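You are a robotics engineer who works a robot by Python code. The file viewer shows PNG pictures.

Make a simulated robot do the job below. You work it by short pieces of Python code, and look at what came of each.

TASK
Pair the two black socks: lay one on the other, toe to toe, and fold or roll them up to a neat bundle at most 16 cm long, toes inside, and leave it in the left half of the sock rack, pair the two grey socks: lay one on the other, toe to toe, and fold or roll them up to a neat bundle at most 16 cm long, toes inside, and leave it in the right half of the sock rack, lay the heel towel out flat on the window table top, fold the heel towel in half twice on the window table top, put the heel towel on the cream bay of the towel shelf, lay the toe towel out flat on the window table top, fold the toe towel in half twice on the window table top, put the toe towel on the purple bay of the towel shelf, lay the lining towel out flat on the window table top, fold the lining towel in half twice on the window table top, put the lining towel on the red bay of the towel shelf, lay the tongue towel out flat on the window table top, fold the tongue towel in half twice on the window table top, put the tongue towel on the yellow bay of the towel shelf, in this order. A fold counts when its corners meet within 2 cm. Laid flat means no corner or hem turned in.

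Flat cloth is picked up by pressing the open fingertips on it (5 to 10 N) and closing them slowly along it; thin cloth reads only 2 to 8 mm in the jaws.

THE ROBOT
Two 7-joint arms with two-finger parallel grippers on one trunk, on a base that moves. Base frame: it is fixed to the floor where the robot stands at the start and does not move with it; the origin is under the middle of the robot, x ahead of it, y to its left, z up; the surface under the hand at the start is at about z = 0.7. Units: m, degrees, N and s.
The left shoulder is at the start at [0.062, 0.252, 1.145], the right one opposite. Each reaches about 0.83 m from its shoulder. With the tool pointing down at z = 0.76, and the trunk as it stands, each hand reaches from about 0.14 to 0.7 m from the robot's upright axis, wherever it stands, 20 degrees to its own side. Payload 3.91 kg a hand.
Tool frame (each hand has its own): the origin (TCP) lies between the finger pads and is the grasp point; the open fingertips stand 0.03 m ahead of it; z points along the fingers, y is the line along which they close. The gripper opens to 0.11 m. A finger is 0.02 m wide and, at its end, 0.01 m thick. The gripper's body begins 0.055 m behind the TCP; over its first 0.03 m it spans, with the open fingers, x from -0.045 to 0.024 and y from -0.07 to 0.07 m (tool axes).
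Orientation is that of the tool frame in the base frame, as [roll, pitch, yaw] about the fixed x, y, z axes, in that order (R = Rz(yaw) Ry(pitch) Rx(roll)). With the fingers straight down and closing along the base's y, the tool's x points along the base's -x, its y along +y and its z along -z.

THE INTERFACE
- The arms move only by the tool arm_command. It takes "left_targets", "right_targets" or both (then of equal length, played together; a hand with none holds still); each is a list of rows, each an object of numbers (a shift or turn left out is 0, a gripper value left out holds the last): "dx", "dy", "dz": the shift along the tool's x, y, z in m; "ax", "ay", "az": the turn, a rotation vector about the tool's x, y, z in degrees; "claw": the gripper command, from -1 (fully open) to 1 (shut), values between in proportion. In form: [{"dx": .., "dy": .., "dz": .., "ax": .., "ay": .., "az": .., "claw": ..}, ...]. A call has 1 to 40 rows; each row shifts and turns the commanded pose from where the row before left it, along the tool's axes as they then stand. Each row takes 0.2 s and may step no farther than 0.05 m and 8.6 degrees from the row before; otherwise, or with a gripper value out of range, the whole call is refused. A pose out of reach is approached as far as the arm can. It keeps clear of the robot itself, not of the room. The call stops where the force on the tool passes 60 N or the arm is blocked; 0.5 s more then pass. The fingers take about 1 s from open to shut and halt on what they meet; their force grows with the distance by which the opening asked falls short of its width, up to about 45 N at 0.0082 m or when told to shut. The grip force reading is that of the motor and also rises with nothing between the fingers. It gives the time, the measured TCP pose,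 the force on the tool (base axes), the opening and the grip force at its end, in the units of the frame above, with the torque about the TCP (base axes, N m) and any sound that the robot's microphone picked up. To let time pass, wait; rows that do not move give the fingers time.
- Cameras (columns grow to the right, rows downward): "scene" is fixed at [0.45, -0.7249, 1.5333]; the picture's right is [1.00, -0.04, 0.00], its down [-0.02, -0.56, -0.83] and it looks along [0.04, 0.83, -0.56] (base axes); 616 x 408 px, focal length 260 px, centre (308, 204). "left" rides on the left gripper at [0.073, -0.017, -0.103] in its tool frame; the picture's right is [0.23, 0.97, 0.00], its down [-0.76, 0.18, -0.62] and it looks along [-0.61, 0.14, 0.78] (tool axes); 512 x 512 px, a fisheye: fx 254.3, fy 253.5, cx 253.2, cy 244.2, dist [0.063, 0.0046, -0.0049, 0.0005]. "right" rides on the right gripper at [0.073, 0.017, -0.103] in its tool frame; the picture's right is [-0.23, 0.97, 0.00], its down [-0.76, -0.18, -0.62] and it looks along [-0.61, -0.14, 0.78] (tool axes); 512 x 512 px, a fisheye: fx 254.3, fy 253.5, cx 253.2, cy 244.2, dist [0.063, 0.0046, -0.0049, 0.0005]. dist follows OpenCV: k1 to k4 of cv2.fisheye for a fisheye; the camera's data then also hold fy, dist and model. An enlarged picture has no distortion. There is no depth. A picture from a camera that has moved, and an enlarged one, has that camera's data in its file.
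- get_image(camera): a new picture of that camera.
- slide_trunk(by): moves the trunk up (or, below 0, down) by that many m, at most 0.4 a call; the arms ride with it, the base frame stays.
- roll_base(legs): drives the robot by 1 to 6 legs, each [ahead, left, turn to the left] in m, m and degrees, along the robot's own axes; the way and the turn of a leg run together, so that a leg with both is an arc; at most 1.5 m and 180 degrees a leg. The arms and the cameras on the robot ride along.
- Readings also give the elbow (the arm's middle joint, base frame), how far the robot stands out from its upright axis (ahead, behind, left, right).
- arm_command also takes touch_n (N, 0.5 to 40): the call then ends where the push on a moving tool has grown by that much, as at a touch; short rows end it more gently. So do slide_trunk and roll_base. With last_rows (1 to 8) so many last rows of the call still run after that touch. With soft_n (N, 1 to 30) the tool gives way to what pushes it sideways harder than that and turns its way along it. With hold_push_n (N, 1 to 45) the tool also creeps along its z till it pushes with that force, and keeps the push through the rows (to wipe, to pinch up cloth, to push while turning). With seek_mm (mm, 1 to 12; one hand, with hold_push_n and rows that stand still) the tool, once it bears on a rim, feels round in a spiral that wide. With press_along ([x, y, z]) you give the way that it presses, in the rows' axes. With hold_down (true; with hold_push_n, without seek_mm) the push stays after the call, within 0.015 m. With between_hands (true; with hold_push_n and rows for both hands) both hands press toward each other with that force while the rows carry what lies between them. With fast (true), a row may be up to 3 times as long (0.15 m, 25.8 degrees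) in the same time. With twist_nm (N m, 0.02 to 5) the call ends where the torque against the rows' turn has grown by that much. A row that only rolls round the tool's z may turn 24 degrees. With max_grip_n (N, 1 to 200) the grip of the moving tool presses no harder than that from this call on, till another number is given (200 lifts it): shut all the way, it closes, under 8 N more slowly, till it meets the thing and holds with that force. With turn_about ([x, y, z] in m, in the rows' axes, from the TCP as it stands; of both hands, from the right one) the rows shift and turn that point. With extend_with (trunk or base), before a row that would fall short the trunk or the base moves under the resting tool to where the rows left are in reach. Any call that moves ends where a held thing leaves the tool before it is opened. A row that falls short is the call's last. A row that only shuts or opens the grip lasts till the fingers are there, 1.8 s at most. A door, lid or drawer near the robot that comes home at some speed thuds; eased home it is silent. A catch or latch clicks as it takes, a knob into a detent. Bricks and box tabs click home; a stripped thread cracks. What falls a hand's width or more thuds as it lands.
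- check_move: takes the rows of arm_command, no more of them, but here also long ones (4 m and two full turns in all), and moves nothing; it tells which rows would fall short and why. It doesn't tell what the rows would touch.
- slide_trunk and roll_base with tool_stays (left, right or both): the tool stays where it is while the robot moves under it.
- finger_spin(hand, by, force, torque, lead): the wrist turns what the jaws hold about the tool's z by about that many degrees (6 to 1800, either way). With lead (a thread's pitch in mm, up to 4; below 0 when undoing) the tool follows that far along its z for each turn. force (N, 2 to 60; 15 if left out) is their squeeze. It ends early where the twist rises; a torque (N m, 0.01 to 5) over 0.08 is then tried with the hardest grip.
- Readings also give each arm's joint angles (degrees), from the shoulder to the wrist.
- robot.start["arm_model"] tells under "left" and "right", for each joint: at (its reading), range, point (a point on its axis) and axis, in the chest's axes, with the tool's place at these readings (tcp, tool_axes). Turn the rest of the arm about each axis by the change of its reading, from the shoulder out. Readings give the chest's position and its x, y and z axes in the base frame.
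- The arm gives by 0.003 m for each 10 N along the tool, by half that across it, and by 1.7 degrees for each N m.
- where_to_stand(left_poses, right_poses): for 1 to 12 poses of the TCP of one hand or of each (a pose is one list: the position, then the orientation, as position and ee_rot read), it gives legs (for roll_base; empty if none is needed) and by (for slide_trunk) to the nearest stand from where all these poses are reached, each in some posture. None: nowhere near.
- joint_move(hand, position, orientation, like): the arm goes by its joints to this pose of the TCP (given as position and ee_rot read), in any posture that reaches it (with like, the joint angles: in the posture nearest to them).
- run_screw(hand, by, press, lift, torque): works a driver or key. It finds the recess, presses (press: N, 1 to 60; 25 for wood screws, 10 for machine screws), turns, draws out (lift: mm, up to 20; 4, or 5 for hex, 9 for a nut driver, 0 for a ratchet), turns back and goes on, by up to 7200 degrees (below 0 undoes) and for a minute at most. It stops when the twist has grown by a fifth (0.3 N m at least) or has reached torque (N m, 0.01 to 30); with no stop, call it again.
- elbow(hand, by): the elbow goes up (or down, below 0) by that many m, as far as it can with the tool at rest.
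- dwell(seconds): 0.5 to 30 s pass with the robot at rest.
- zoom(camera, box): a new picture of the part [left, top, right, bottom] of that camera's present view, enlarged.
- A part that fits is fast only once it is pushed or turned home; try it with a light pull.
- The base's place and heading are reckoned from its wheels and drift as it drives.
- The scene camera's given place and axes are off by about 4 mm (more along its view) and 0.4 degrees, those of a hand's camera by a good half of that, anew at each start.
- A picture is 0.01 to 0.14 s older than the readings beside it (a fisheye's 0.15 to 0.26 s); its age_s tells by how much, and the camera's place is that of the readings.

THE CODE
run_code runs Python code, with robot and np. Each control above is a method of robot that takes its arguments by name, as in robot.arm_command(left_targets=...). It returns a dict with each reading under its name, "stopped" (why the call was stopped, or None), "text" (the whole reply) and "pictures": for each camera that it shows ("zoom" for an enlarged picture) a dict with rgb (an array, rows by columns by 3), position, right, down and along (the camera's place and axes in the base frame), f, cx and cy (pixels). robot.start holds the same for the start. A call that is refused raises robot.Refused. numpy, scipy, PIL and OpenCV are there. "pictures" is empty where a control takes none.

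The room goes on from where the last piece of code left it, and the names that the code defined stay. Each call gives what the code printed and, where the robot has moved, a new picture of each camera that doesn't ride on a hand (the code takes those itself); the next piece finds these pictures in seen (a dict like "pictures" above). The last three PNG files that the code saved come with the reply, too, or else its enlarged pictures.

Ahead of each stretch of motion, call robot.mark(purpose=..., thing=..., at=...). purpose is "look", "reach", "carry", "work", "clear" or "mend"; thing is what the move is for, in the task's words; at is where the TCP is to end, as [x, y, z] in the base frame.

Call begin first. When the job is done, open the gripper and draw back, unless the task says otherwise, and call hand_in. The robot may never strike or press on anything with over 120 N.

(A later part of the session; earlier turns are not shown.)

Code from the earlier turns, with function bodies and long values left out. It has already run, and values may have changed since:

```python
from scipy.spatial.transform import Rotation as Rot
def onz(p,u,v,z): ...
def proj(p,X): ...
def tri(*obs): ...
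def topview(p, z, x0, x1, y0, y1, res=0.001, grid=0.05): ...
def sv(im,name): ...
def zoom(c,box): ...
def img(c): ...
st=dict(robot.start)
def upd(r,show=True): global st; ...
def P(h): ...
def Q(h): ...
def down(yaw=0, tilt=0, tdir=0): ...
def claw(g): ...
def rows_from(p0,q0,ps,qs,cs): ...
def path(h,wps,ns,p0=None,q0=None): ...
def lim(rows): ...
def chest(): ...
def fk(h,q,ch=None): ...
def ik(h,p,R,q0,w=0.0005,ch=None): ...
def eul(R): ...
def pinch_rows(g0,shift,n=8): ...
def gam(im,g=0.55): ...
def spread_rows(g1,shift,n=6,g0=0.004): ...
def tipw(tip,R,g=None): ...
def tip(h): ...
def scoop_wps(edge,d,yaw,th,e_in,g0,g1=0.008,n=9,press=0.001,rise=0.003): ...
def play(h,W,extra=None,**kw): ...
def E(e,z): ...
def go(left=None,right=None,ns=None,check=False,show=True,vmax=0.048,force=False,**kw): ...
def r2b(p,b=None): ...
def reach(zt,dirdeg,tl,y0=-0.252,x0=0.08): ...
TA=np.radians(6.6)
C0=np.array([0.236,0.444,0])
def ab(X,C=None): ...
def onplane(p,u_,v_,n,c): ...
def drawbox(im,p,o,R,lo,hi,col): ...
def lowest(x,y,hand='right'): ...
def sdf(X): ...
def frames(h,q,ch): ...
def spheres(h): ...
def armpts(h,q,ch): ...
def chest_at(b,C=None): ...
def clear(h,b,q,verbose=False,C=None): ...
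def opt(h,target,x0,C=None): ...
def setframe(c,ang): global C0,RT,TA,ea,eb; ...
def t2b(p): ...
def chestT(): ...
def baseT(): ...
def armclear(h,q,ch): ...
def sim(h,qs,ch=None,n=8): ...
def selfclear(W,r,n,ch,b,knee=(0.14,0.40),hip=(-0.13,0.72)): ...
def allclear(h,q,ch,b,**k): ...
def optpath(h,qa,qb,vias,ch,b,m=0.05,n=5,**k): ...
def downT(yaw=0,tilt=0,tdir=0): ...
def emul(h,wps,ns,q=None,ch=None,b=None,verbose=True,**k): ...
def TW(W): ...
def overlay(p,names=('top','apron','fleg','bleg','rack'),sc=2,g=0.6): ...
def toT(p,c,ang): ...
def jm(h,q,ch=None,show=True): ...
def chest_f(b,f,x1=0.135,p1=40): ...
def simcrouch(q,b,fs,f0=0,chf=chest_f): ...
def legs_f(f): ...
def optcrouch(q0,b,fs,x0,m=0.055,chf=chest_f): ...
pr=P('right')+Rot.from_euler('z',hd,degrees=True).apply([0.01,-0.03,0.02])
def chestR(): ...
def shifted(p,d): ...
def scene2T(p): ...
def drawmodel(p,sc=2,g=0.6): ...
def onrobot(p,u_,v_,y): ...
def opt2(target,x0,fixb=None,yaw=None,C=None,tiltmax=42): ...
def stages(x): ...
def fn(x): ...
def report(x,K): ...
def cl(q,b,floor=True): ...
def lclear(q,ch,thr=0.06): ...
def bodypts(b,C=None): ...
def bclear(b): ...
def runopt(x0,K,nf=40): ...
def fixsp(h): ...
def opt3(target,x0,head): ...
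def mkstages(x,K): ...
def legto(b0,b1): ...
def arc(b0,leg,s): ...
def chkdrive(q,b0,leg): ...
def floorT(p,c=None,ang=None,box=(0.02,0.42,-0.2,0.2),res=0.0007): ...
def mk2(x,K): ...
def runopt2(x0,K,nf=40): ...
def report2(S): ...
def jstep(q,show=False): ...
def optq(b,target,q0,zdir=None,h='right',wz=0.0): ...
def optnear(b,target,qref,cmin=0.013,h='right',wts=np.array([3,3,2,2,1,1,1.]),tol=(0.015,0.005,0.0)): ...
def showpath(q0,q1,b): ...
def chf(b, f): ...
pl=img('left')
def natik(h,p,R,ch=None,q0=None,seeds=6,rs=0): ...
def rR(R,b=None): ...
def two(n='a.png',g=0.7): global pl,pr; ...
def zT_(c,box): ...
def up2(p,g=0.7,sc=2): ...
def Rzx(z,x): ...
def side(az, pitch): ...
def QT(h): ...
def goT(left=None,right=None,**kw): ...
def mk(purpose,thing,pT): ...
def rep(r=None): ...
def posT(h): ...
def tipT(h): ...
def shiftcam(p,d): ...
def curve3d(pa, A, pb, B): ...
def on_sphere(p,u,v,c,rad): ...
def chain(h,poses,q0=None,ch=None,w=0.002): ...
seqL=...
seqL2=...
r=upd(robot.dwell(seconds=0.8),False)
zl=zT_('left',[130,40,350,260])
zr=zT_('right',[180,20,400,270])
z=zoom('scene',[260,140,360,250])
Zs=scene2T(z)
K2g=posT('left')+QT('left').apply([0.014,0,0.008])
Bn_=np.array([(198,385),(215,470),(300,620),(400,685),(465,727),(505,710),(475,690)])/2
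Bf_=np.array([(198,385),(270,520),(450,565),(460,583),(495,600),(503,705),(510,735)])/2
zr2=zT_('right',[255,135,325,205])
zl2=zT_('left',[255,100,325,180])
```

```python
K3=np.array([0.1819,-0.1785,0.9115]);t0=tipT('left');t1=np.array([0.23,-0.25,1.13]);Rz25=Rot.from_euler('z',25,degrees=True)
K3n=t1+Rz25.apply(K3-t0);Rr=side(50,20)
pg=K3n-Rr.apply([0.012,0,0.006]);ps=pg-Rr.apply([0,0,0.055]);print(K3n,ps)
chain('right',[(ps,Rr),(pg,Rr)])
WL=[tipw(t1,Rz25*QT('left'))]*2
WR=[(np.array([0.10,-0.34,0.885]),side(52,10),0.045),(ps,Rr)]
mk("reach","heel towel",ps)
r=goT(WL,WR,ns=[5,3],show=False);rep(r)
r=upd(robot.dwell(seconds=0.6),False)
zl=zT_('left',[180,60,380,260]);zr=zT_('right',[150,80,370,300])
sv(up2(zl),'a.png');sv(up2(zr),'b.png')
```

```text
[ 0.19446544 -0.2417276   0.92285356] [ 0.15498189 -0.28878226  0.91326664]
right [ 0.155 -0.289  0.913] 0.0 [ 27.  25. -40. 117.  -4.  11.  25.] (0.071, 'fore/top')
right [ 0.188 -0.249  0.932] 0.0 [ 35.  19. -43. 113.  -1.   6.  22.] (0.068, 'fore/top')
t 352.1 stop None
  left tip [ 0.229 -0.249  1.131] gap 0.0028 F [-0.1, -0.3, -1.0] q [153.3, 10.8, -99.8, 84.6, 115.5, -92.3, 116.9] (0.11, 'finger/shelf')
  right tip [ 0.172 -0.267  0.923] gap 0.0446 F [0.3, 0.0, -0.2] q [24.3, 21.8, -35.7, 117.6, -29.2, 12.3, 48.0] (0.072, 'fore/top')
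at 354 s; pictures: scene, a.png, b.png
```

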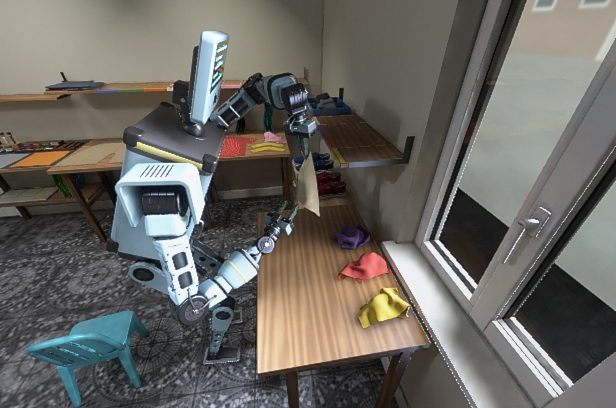

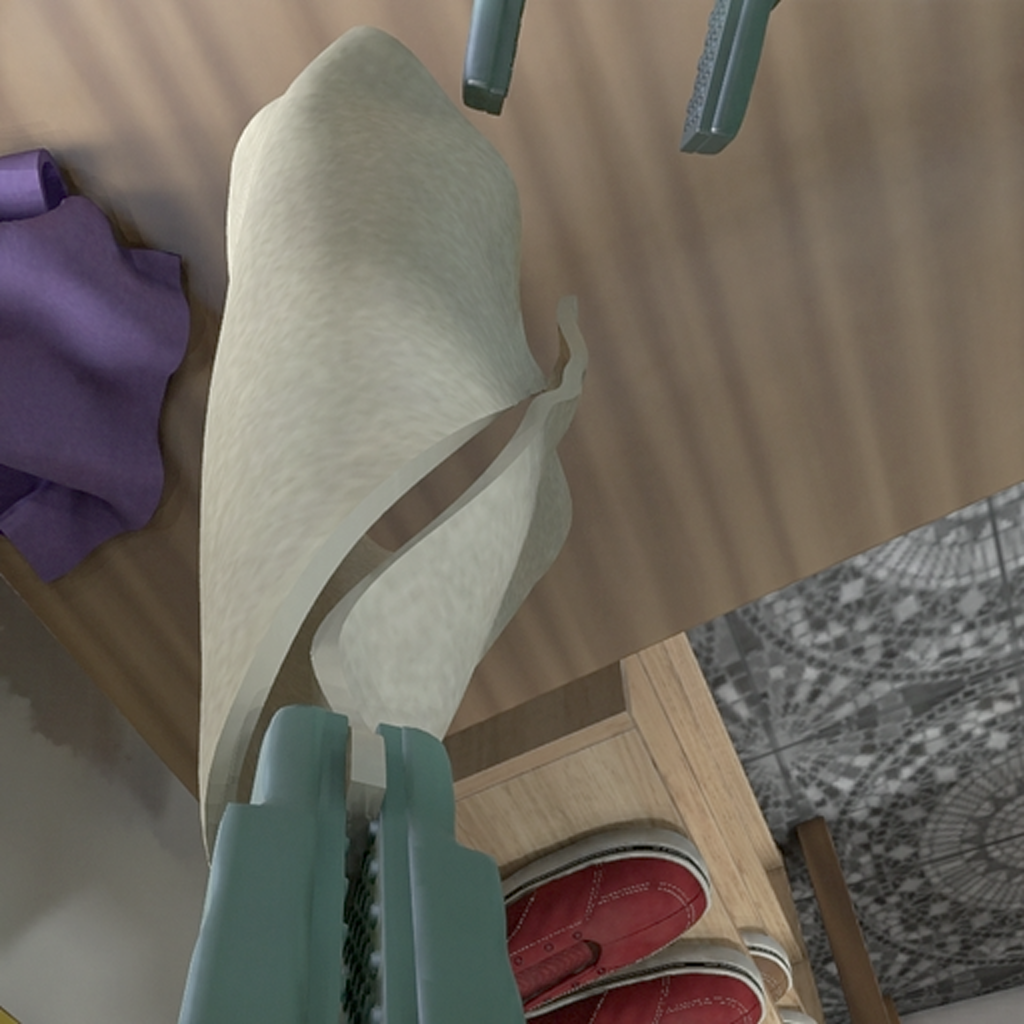

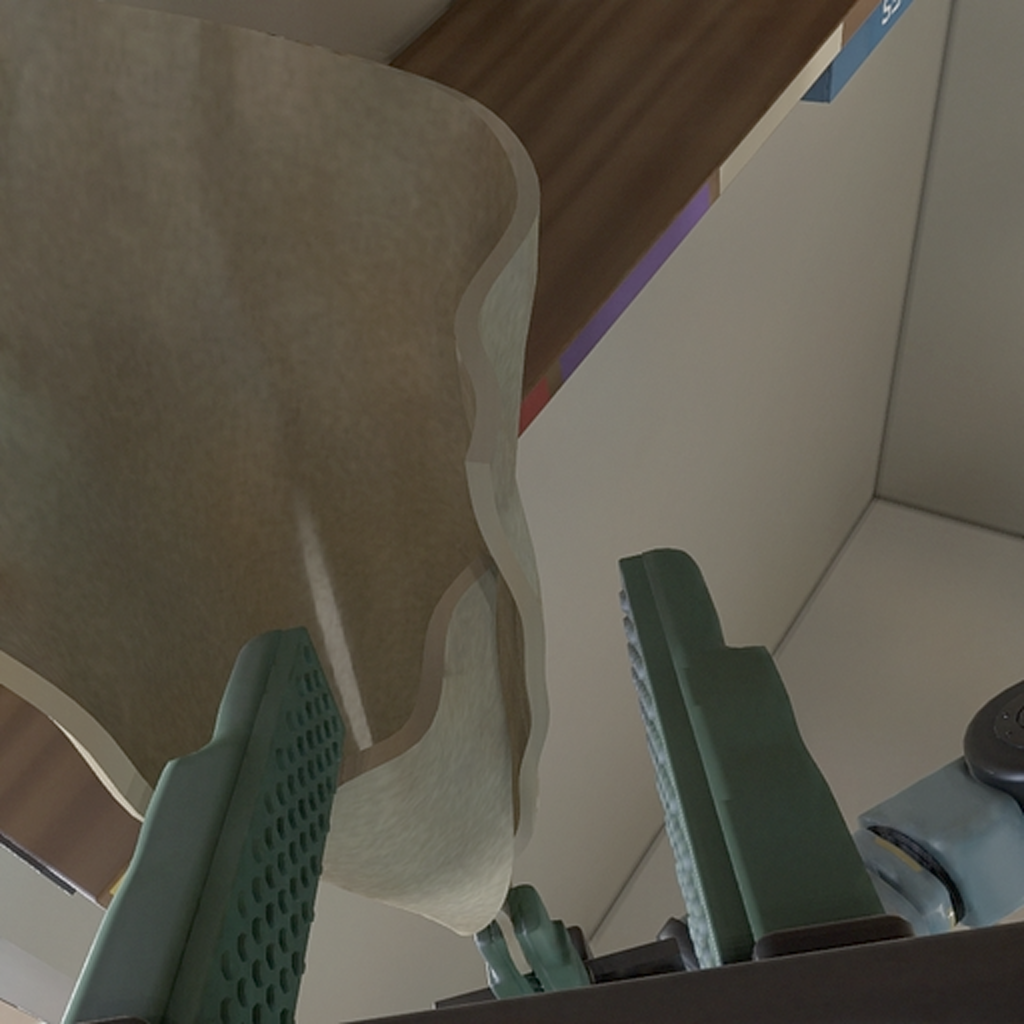

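```python
K3,e=tri((zl,568/2,297/2),(zr,478/2,463/2));K1,e1=tri((zl,545/2,388/2),(zr,488/2,563/2))
def intool(h,X): return QT(h).inv().apply(np.array(X)-posT(h)).round(4)
print(K3,e,intool('right',K3),K1,e1,intool('right',K1))
for sgn in(-1,1): print('tip proj',(proj(zl,posT('right')+QT('right').apply([0,sgn*(0.0223+0.005),0.03]))*2).round())
for c in curve3d(zl,np.array([(520,300),(515,180),(440,80)])/2,zr,np.array([(488,563),(440,620),(425,720),(345,770),(140,800),(0,660)])/2): print(c,intool('right',c[0]))
```

```text
[ 0.1907 -0.2388  0.9233] [0.002, 0.002] [0.0112 0.0036 0.0619] [ 0.2019 -0.2324  0.9594] [0.0015, 0.0015] [-0.0186 -0.0007  0.0856]
tip proj [491. 121.]
tip proj [706. 161.]
(array([ 0.1992, -0.2558,  0.9652]), [0.0, 0.0]) [-0.0309 -0.0136  0.0691]
(array([ 0.1905, -0.2762,  0.9573]), [0.0, 0.0]) [-0.0307 -0.02    0.0465]
(array([ 0.1978, -0.2995,  0.944 ]), [0.0001, 0.0001]) [-0.0228 -0.0406  0.0296]
at 354 s; pictures: none, as the robot has not moved
```

```python
pg=posT('right')+QT('right').apply([-0.001,0.003,0.054])
mk("reach","heel towel",pg)
r=goT(None,[(pg,QT('right'),None)],ns=[4],show=False)
r=upd(robot.arm_command(right_targets=[dict(claw=1.0)]),False);rep(r)
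zl=zT_('left',[180,60,380,260]);zr=zT_('right',[150,80,370,300])
sv(up2(zl),'a.png');sv(up2(zr),'b.png')
```

```text
t 356.6 stop None
  left tip [ 0.23  -0.249  1.131] gap 0.0028 F [0.0, -0.3, -1.1] q [153.3, 10.8, -99.8, 84.6, 115.5, -92.3, 116.9] (0.109, 'finger/shelf')
  right tip [ 0.202 -0.225  0.943] gap 0.0026 F [-0.2, -0.5, 0.0] q [33.1, 17.2, -41.1, 113.6, -29.5, 6.2, 48.7] (0.069, 'fore/top')
at 357 s; pictures: scene, a.png, b.png
```

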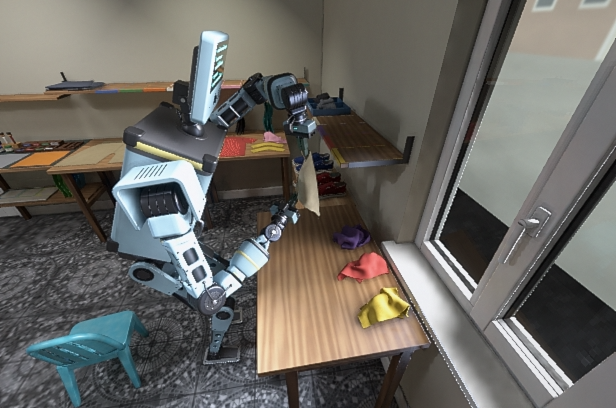

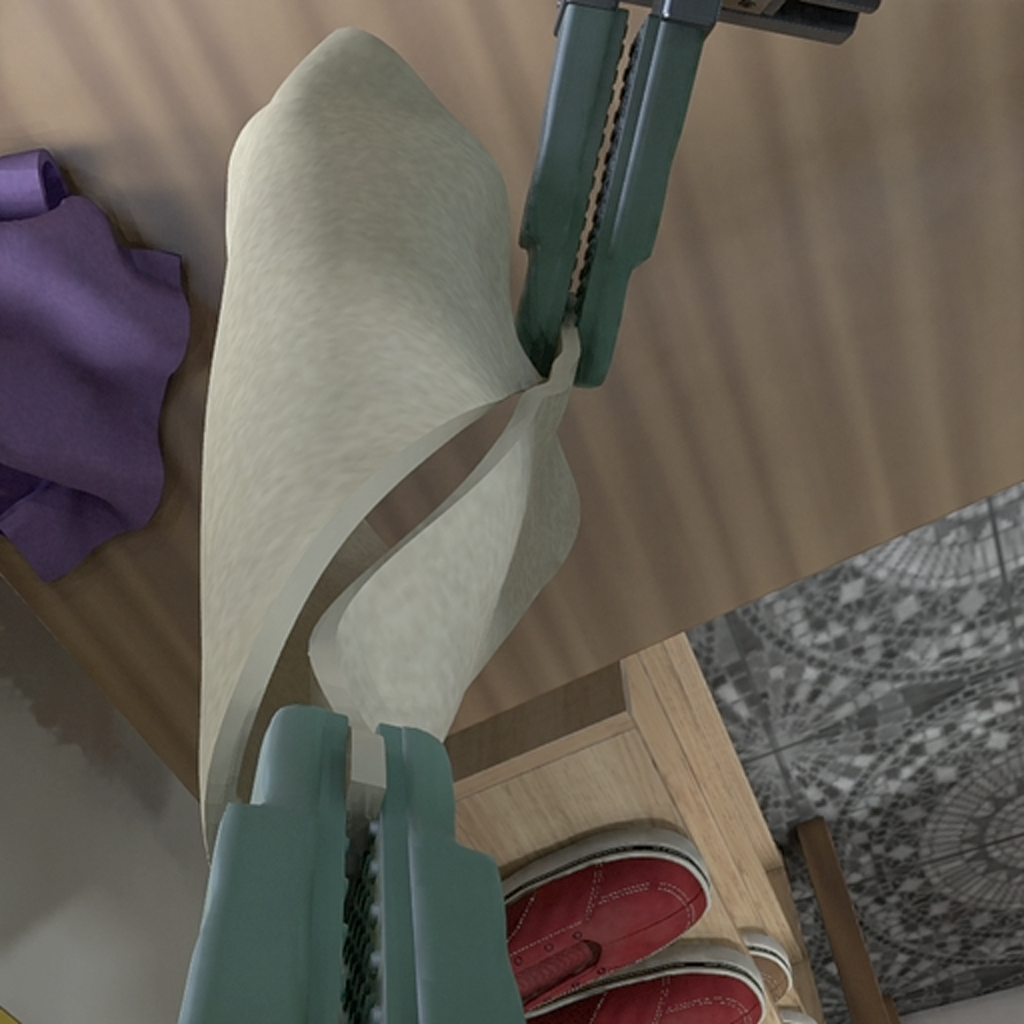

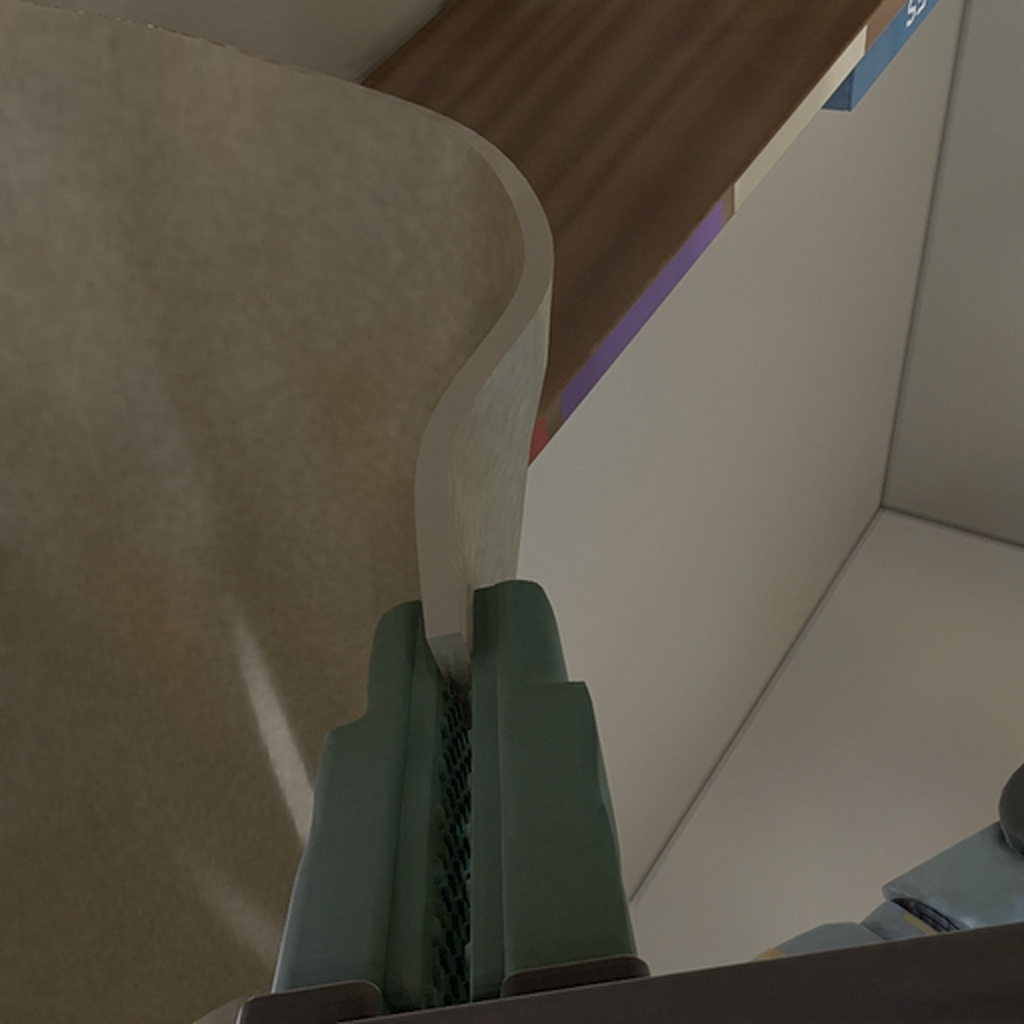

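```python
def cw(K,R,off,g=None): return (np.array(K,float)-R.apply(off),R,g)
def Rb(d): return Rot.from_rotvec(np.radians(d)*np.array([0,-1,0]))  # lean fingers toward +a
print(Rb(20).apply([0,0,-1]))
offL=np.array([0.014,0,0.008]);offR=np.array([0.012,0,0.008])
RLf=Rb(20)*down(90,45,-90);RRf=Rb(20)*down(90,20,90)
WL=[cw((0.22,-0.20,1.12),down(58,22,255),offL),cw((0.21,-0.16,1.06),Rb(8)*down(72,38,255),offL),cw((0.21,-0.145,1.0),RLf,offL)]
WR=[cw((0.135,-0.30,0.96),side(55,-10),offR),cw((0.15,-0.35,0.99),side(65,-40),offR),cw((0.21,-0.372,1.0),RRf,offR)]
chain('left',WL);chain('right',WR);goT(WL,WR,ns=[4,4,4],check=True)
```

```text
[ 0.34202014  0.         -0.93969262]
left [ 0.228 -0.186  1.122] 0.0 [121.  29. -66.  93. 108. -98. 129.] (0.065, 'body/shelf')
left [ 0.215 -0.145  1.058] 0.0 [ 92.  36. -41. 107.  98. -95. 136.] (0.048, 'body/shelf')
left [ 0.211 -0.129  0.996] 0.0 [ 70.  44. -32. 122.  82. -76. 140.] (0.089, 'body/shelf')
right [ 0.132 -0.305  0.973] 0.007 [ 41.  36. -38. 142.  32. -42.  10.] (0.141, 'elbow/top')
right [ 0.151 -0.349  1.004] 0.003 [ 72.  42. -39. 136.  69. -74.   8.] (0.159, 'body/shelf')
right [ 0.206 -0.363  1.011] 0.0 [ 91.  33. -50. 122.  69. -97. -20.] (0.102, 'body/shelf')
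[4, 4, 5] every row is in reach
at 357 s; pictures: scene
```

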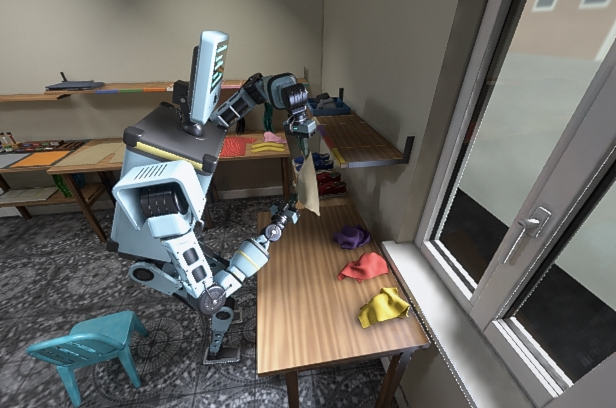

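```python
mk("work","heel towel",WR[-1][0])
r=goT(WL,WR,ns=[5,5,5],show=False);rep(r)
two()
z=zoom('scene',[250,140,370,290]); Zs=scene2T(z);sv(up2(z),'c.png')
```

```text
t 360.3 stop None
  left tip [ 0.217 -0.155  0.978] gap 0.0028 F [1.5, -9.7, 0.7] q [127.5, 59.8, -104.2, 123.1, 101.4, -34.6, 139.8] (0.092, 'body/shelf')
  right tip [ 0.215 -0.35   0.984] gap 0.0025 F [-1.0, 9.6, -0.3] q [125.6, 43.2, -91.0, 122.4, 82.3, -66.6, -12.3] (0.103, 'body/shelf')
at 362 s; pictures: scene, a.png, c.png
```

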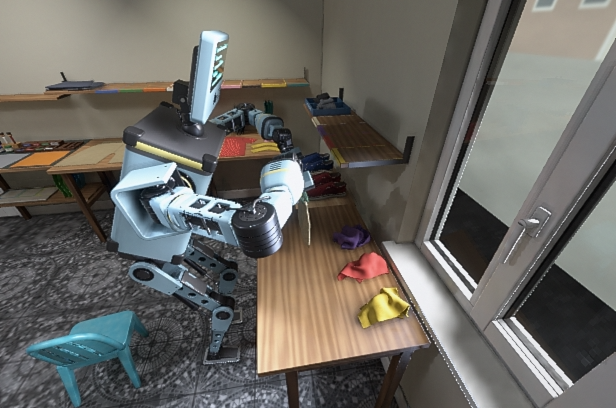

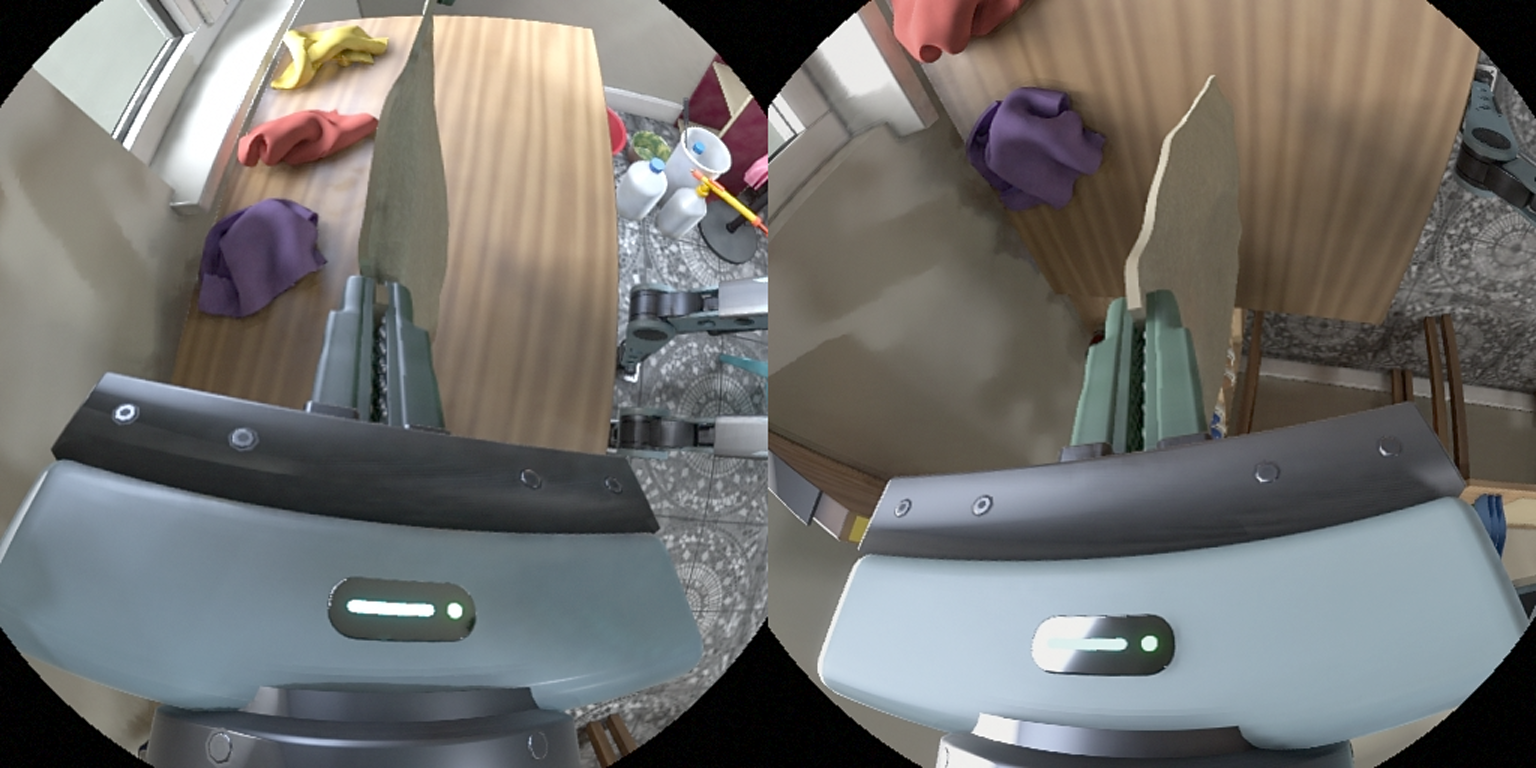

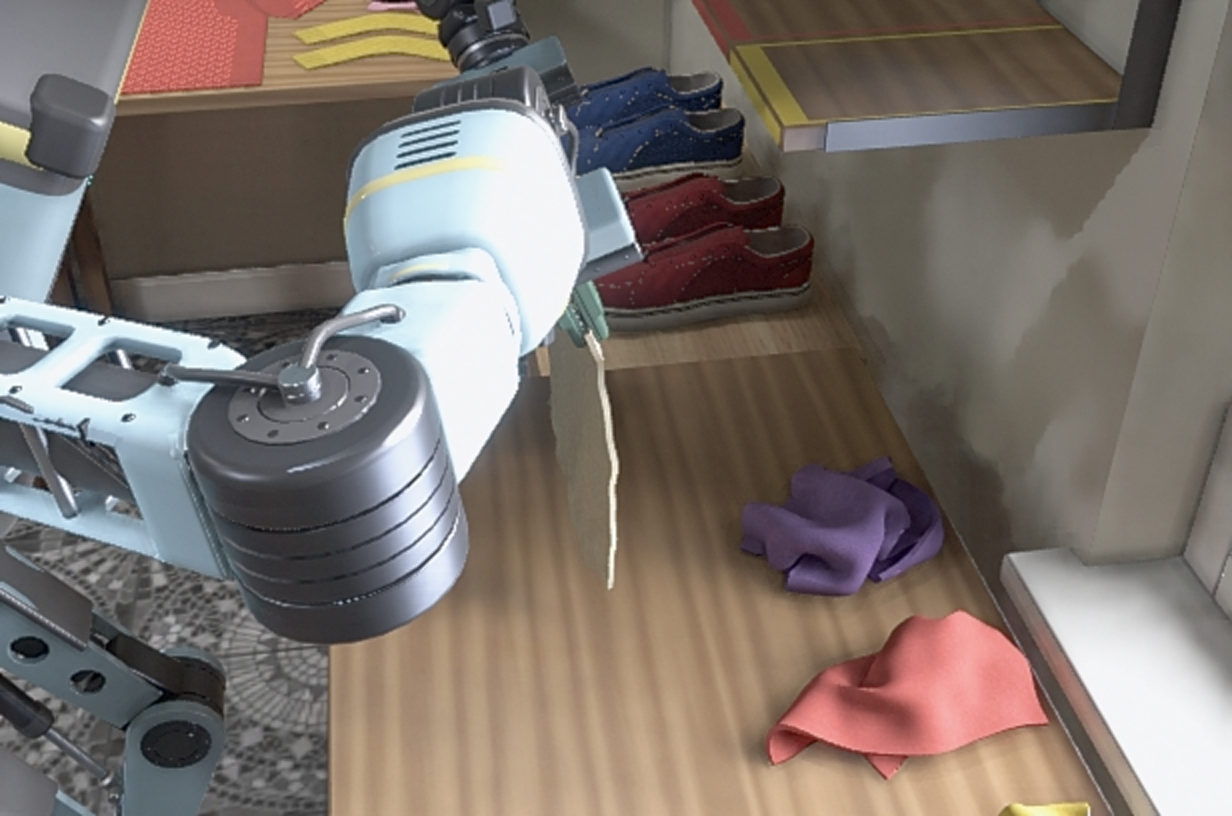

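```python
prT=toT(pr,C0,np.degrees(TA));plT=toT(pl,C0,np.degrees(TA))
KR=posT('right')+QT('right').apply(offR);KL=posT('left')+QT('left').apply(offL)
X,e=tri((prT,(1213-768)/1.5,77/1.5),(Zs,610/2,587/2));print(X,e,KR,KL,np.linalg.norm(X-KR),np.linalg.norm(KL-KR))
hw=0.110;bc=-0.258
prof=[(0.275,0.965),(0.235,0.915),(0.17,0.85),(0.10,0.775),(0.065,0.738),(0.055,0.730)]
WL=[cw((a,bc+hw,z),RLf,offL) for a,z in prof];WR=[cw((a,bc-hw,z),RRf,offR) for a,z in prof]
for h,W_ in(('left',WL),('right',WR)):
    R_=W_[-1][1];print(h,'lowest',min((W_[-1][0]+R_.apply([sx*0.01,sy*0.0115,0.03]))[2] for sx in(-1,1) for sy in(-1,1)),'open',min((W_[-1][0]+R_.apply([sx*0.01,sy*0.033,0.03]))[2] for sx in(-1,1) for sy in(-1,1)),(W_[-1][0]+R_.apply([0,0,0.03])).round(3))
chain('left',WL);chain('right',WR);goT(WL,WR,ns=[3,3,3,3,2,2],check=True)
```

```text
[ 0.2273 -0.3462  0.7267] [0.0002, 0.0002] [ 0.20911378 -0.36891885  0.99961466] [ 0.20778469 -0.14917562  1.00139441] 0.2744618330353455 0.2197544587188266
left lowest 0.6955014692298758 open 0.6881480361483738 [ 0.064 -0.154  0.706]
right lowest 0.7072830670871326 open 0.6999296340056307 [ 0.061 -0.349  0.714]
left [ 0.276 -0.132  0.961] 0.004 [ 86.  48. -56. 107.  89. -59. 131.] (0.05, 'body/shelf')
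left [ 0.236 -0.132  0.911] 0.0 [ 63.  43. -37. 114.  77. -66. 130.] (0.114, 'fore/shelf')
left [ 0.171 -0.132  0.846] 0.0 [ 45.  44. -32. 123.  68. -62. 128.] (0.137, 'finger/top')
left [ 0.101 -0.132  0.771] 0.0 [ 27.  45. -32. 126.  59. -52. 123.] (0.059, 'finger/top')
left [ 0.066 -0.132  0.734] 0.0 [ 19.  45. -33. 125.  56. -47. 119.] (0.018, 'finger/top')
left [ 0.056 -0.132  0.726] 0.0 [ 17.  45. -33. 125.  55. -46. 118.] (0.01, 'finger/top')
right [ 0.271 -0.359  0.976] 0.0 [ 93.  32. -57. 108.  66. -88. -29.] (0.044, 'body/shelf')
right [ 0.231 -0.359  0.926] 0.0 [ 77.  31. -49. 117.  56. -92. -30.] (0.108, 'body/shelf')
right [ 0.166 -0.359  0.861] 0.0 [ 63.  33. -49. 127.  45. -90. -28.] (0.137, 'elbow/top')
right [ 0.096 -0.359  0.786] 0.0 [ 41.  33. -47. 133.  28. -86. -33.] (0.075, 'finger/top')
right [ 0.061 -0.359  0.749] 0.0 [ 29.  31. -45. 133.  20. -82. -37.] (0.037, 'finger/top')
right [ 0.051 -0.359  0.741] 0.0 [ 26.  31. -44. 133.  18. -81. -39.] (0.028, 'finger/top')
[3, 3, 3, 3, 2, 2] every row is in reach
at 362 s; pictures: scene
```

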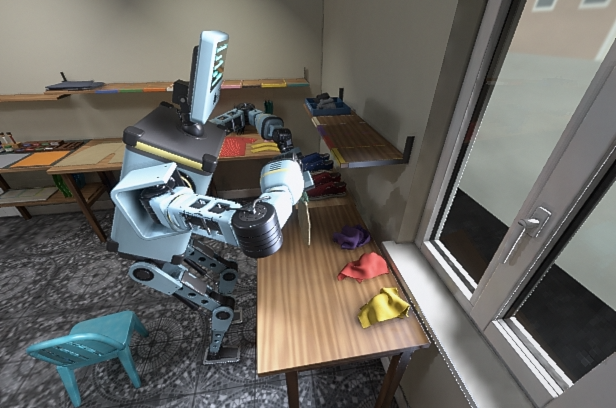

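```python
def lowest(w,gap=0.003): return min((w[0]+w[1].apply([sx*0.01,sy*(gap/2+0.01),0.03]))[2] for sx in(-1,1) for sy in(-1,1))
def atlow(w,z,gap=0.003): return (w[0]+[0,0,z-lowest(w,gap)],)+tuple(w[1:])
hw=0.1095
prof=[(0.29,0.988,28),(0.255,0.95,26),(0.19,0.885,24),(0.115,0.80,22),(0.062,0.748,20),(0.042,0.735,20)]
WL=[cw((a,bc+hw,z),Rb(l)*down(90,45,-90),offL) for a,z,l in prof];WR=[cw((a,bc-hw,z),Rb(l)*down(90,20,90),offR) for a,z,l in prof]
WL[-1]=atlow(WL[-1],0.704);WR[-1]=atlow(WR[-1],0.706)
print([round(lowest(w),3) for w in WL],[round(lowest(w),3) for w in WR],WL[-1][0]+WL[-1][1].apply(offL),WR[-1][0]+WR[-1][1].apply(offR))
chain('left',WL[:2]);chain('right',WR[:2]);goT(WL,WR,ns=[4,2,3,3,3,2],check=True)
```

```text
[np.float64(0.954), np.float64(0.916), np.float64(0.851), np.float64(0.766), np.float64(0.714), np.float64(0.704)] [np.float64(0.965), np.float64(0.927), np.float64(0.862), np.float64(0.777), np.float64(0.725), np.float64(0.706)] [ 0.042      -0.1485      0.73849853] [ 0.042      -0.3675      0.72871693]
left [ 0.292 -0.133  0.984] 0.001 [ 84.  46. -51. 108.  84. -59. 128.] (0.031, 'body/shelf')
left [ 0.257 -0.133  0.946] 0.0 [ 66.  41. -34. 114.  75. -68. 128.] (0.078, 'body/shelf')
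right [ 0.285 -0.359  0.998] 0.002 [ 97.  34. -60. 110.  63. -83. -28.] (0.038, 'body/shelf')
right [ 0.25  -0.359  0.96 ] 0.0 [ 81.  30. -48. 117.  54. -92. -31.] (0.077, 'body/shelf')
[4, 2, 3, 3, 3, 2] every row is in reach
at 362 s; pictures: scene
```

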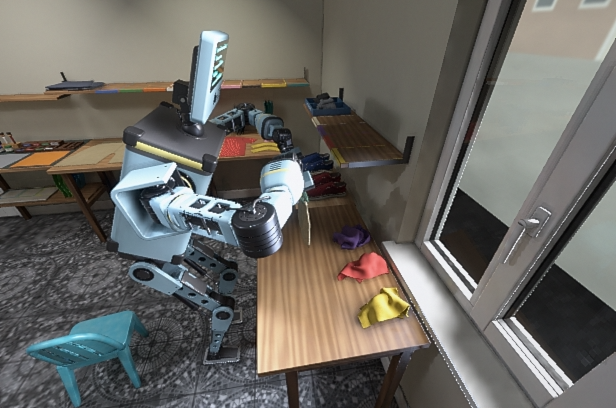

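```python
print(ab(st['left_elbow']),ab(st['right_elbow']))
hw=0.106
WL=[cw((a,bc+hw,z),Rb(l)*down(90,45,-90),offL) for a,z,l in prof];WR=[cw((a,bc-hw,z),Rb(l)*down(90,20,90),offR) for a,z,l in prof]
WL[-1]=atlow(WL[-1],0.705);WR[-1]=atlow(WR[-1],0.707)
mk("carry","heel towel",WR[-1][0])
r=goT(WL,WR,ns=[5,3,4,4,3,2],show=False);rep(r)
two()
z=zoom('scene',[250,190,370,290]); Zs=scene2T(z);sv(up2(z),'c.png')
```

```text
[1.000e-03 2.600e-01 1.158e+00] [ 0.052 -0.725  1.168]
t 366.8 stop None
  left tip [ 0.053 -0.153  0.717] gap 0.0028 F [0.8, -7.3, 1.2] q [53.5, 62.4, -78.9, 128.7, 35.7, -24.9, 155.1] (0.026, 'finger/top')
  right tip [ 0.049 -0.348  0.713] gap 0.0025 F [-0.3, 5.2, 2.8] q [87.0, 42.0, -112.3, 135.3, 17.3, -65.1, 16.0] (0.033, 'finger/top')
at 367 s; pictures: scene, a.png, c.png
```

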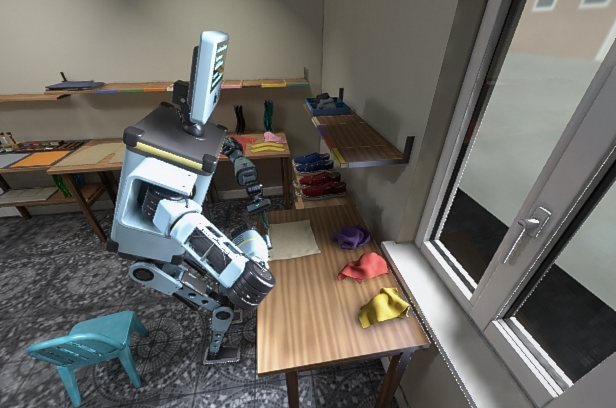

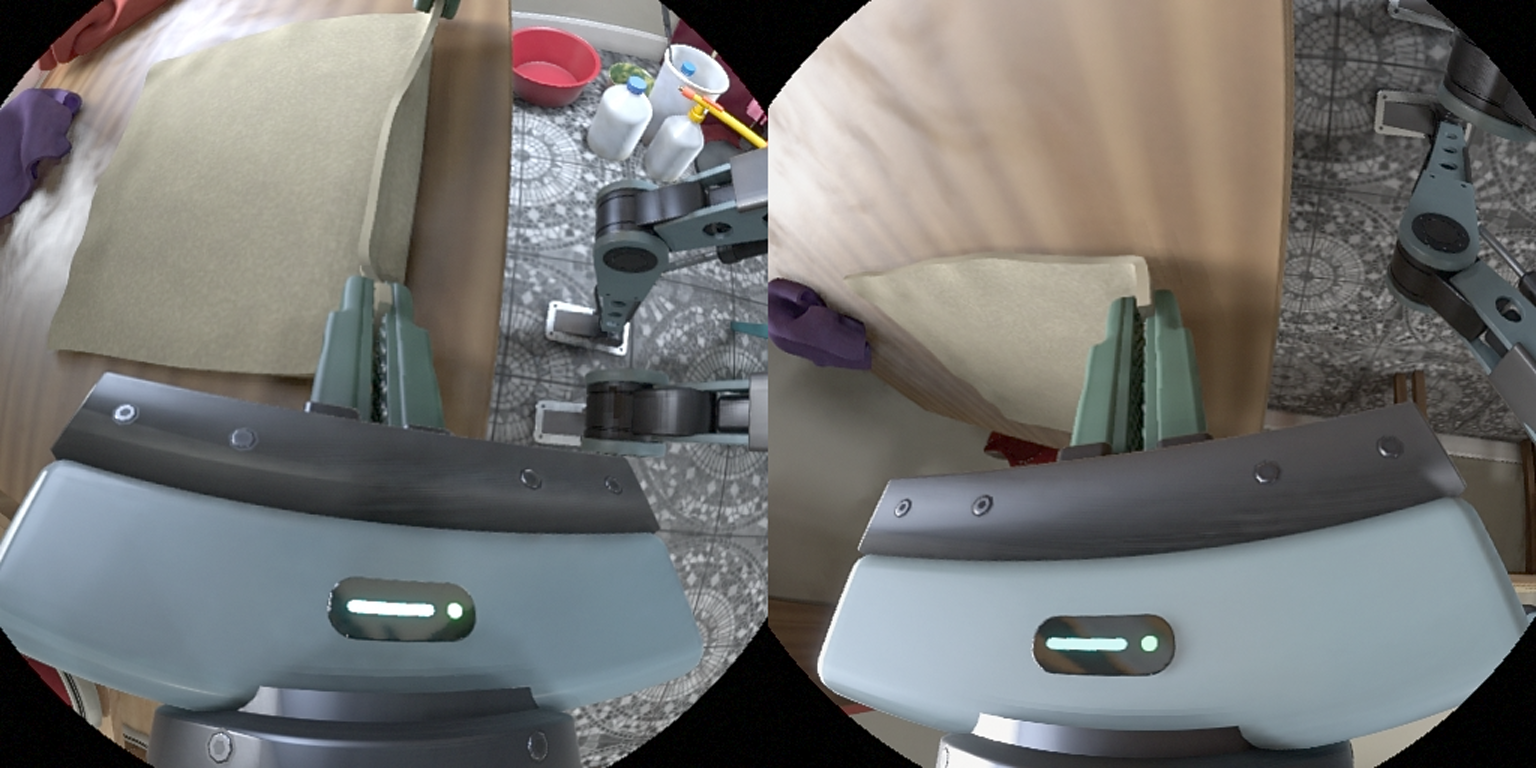

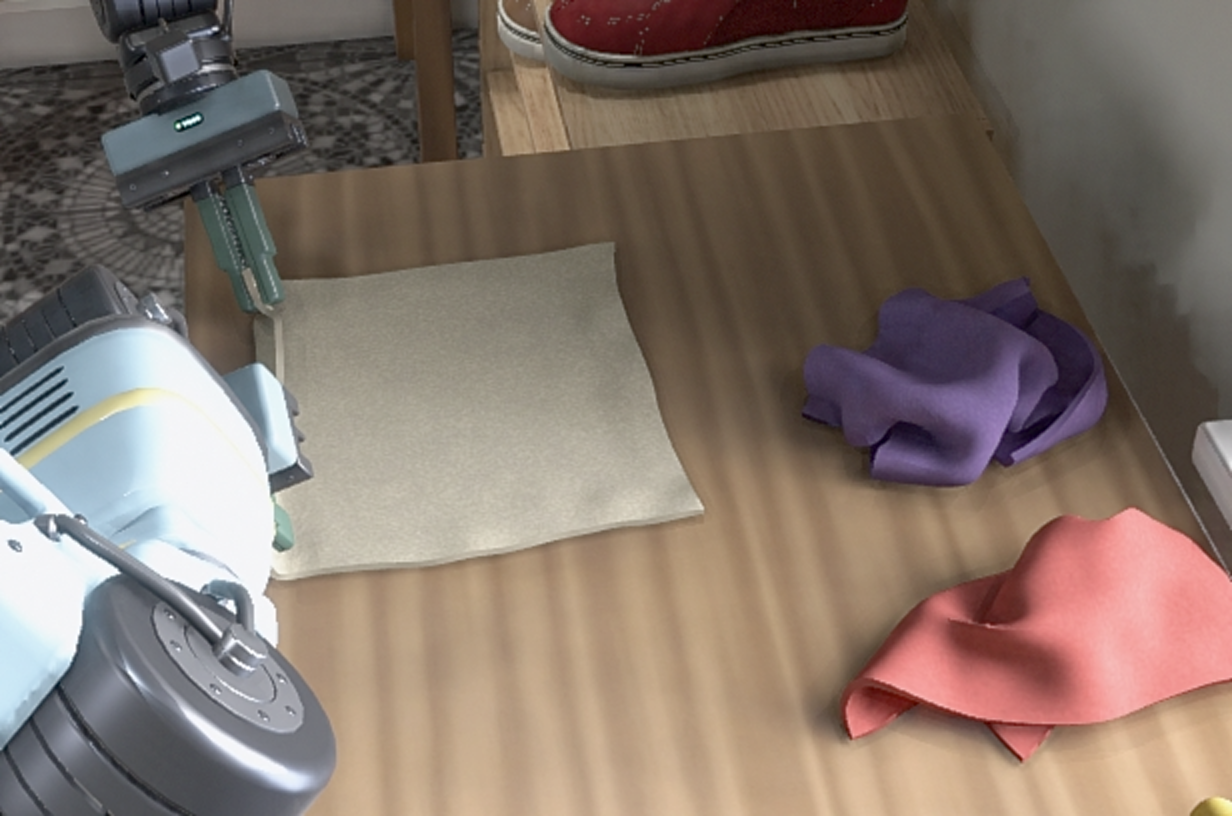

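```python
def rel(h,steps): return [(posT(h)+np.array(d),QT(h),g) for d,g in steps]
steps=[((-0.005,0,0.001),0.012),((-0.011,0,0.003),0.024),((-0.018,0,0.006),0.036),((-0.028,0,0.009),0.045),((-0.036,0,0.018),None),((-0.03,0,0.05),None)]
mk("clear","heel towel",posT('right')+[-0.03,0,0.05])
r=goT(rel('left',steps),rel('right',steps),ns=[1,1,1,1,1,2],show=False);rep(r)
two()
z=zoom('scene',[250,190,370,290]); Zs=scene2T(z);sv(up2(z),'c.png')
plT=toT(pl,C0,np.degrees(TA));sv(gam(topview(plT,0.703,-0.03,0.37,-0.46,-0.06,res=0.0005),0.7),'b.png')
```

```text
Traceback (most recent call last):
  File "code211", line 4, in <module>
    r=goT(rel('left',steps),rel('right',steps),ns=[1,1,1,1,1,2],show=False);rep(r)
  File "code191", line 8, in goT
    def goT(left=None,right=None,**kw): return go(left=TW(left) if left else None,right=TW(right) if right else None,**kw)
                                               ~~^^^^^^^^^^^^^^^^^^^^^^^^^^^^^^^^^^^^^^^^^^^^^^^^^^^^^^^^^^^^^^^^^^^^^^^^^
  File "code55", line 18, in go
    if 'every row is in reach' not in t and not force: raise RuntimeError(t)
                                                       ^^^^^^^^^^^^^^^^^^^^^
RuntimeError: right hand would fall short: row 7 (row 7: joint 4 at its end (1 is at the shoulder); short by 0.019 m and 0.0 degrees; the last pose is in reach with the trunk moved by 0.05 m; with extend_with the robot looks for a place from which the rows are in reach)
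at 367 s; pictures: scene
```

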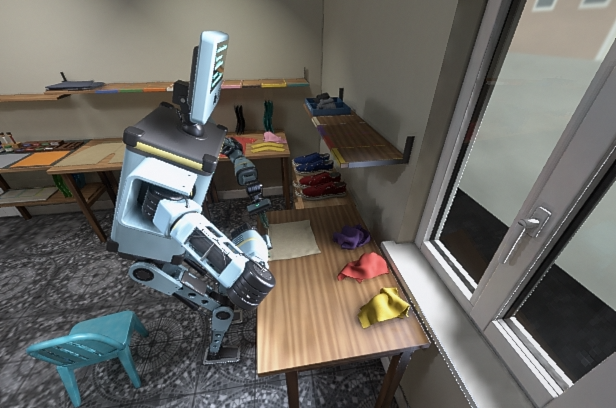

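```python
steps=[((-0.005,0,0.001),0.012),((-0.011,0,0.003),0.024),((-0.018,0,0.006),0.036),((-0.027,0,0.009),0.045),((-0.030,0,0.02),None),((0.0,0,0.045),None)]
mk("clear","heel towel",posT('right')+[0.0,0,0.045])
r=goT(rel('left',steps),rel('right',steps),ns=[1,1,1,1,1,2],show=False);rep(r)
two()
z=zoom('scene',[250,190,370,290]); Zs=scene2T(z);sv(up2(z),'c.png')
plT=toT(pl,C0,np.degrees(TA));sv(gam(topview(plT,0.703,-0.03,0.37,-0.46,-0.06,res=0.0005),0.7),'b.png')
```

```text
t 368.7 stop None
  left tip [ 0.053 -0.149  0.759] gap 0.0449 F [0.0, 0.4, -0.4] q [51.0, 65.0, -70.6, 135.6, 41.9, -32.0, 152.5] (0.069, 'finger/top')
  right tip [ 0.05  -0.35   0.759] gap 0.045 F [0.0, 0.8, 0.2] q [90.8, 43.6, -108.8, 141.1, 24.6, -69.0, 15.0] (0.076, 'finger/top')
at 369 s; pictures: scene, a.png, c.png, b.png
```

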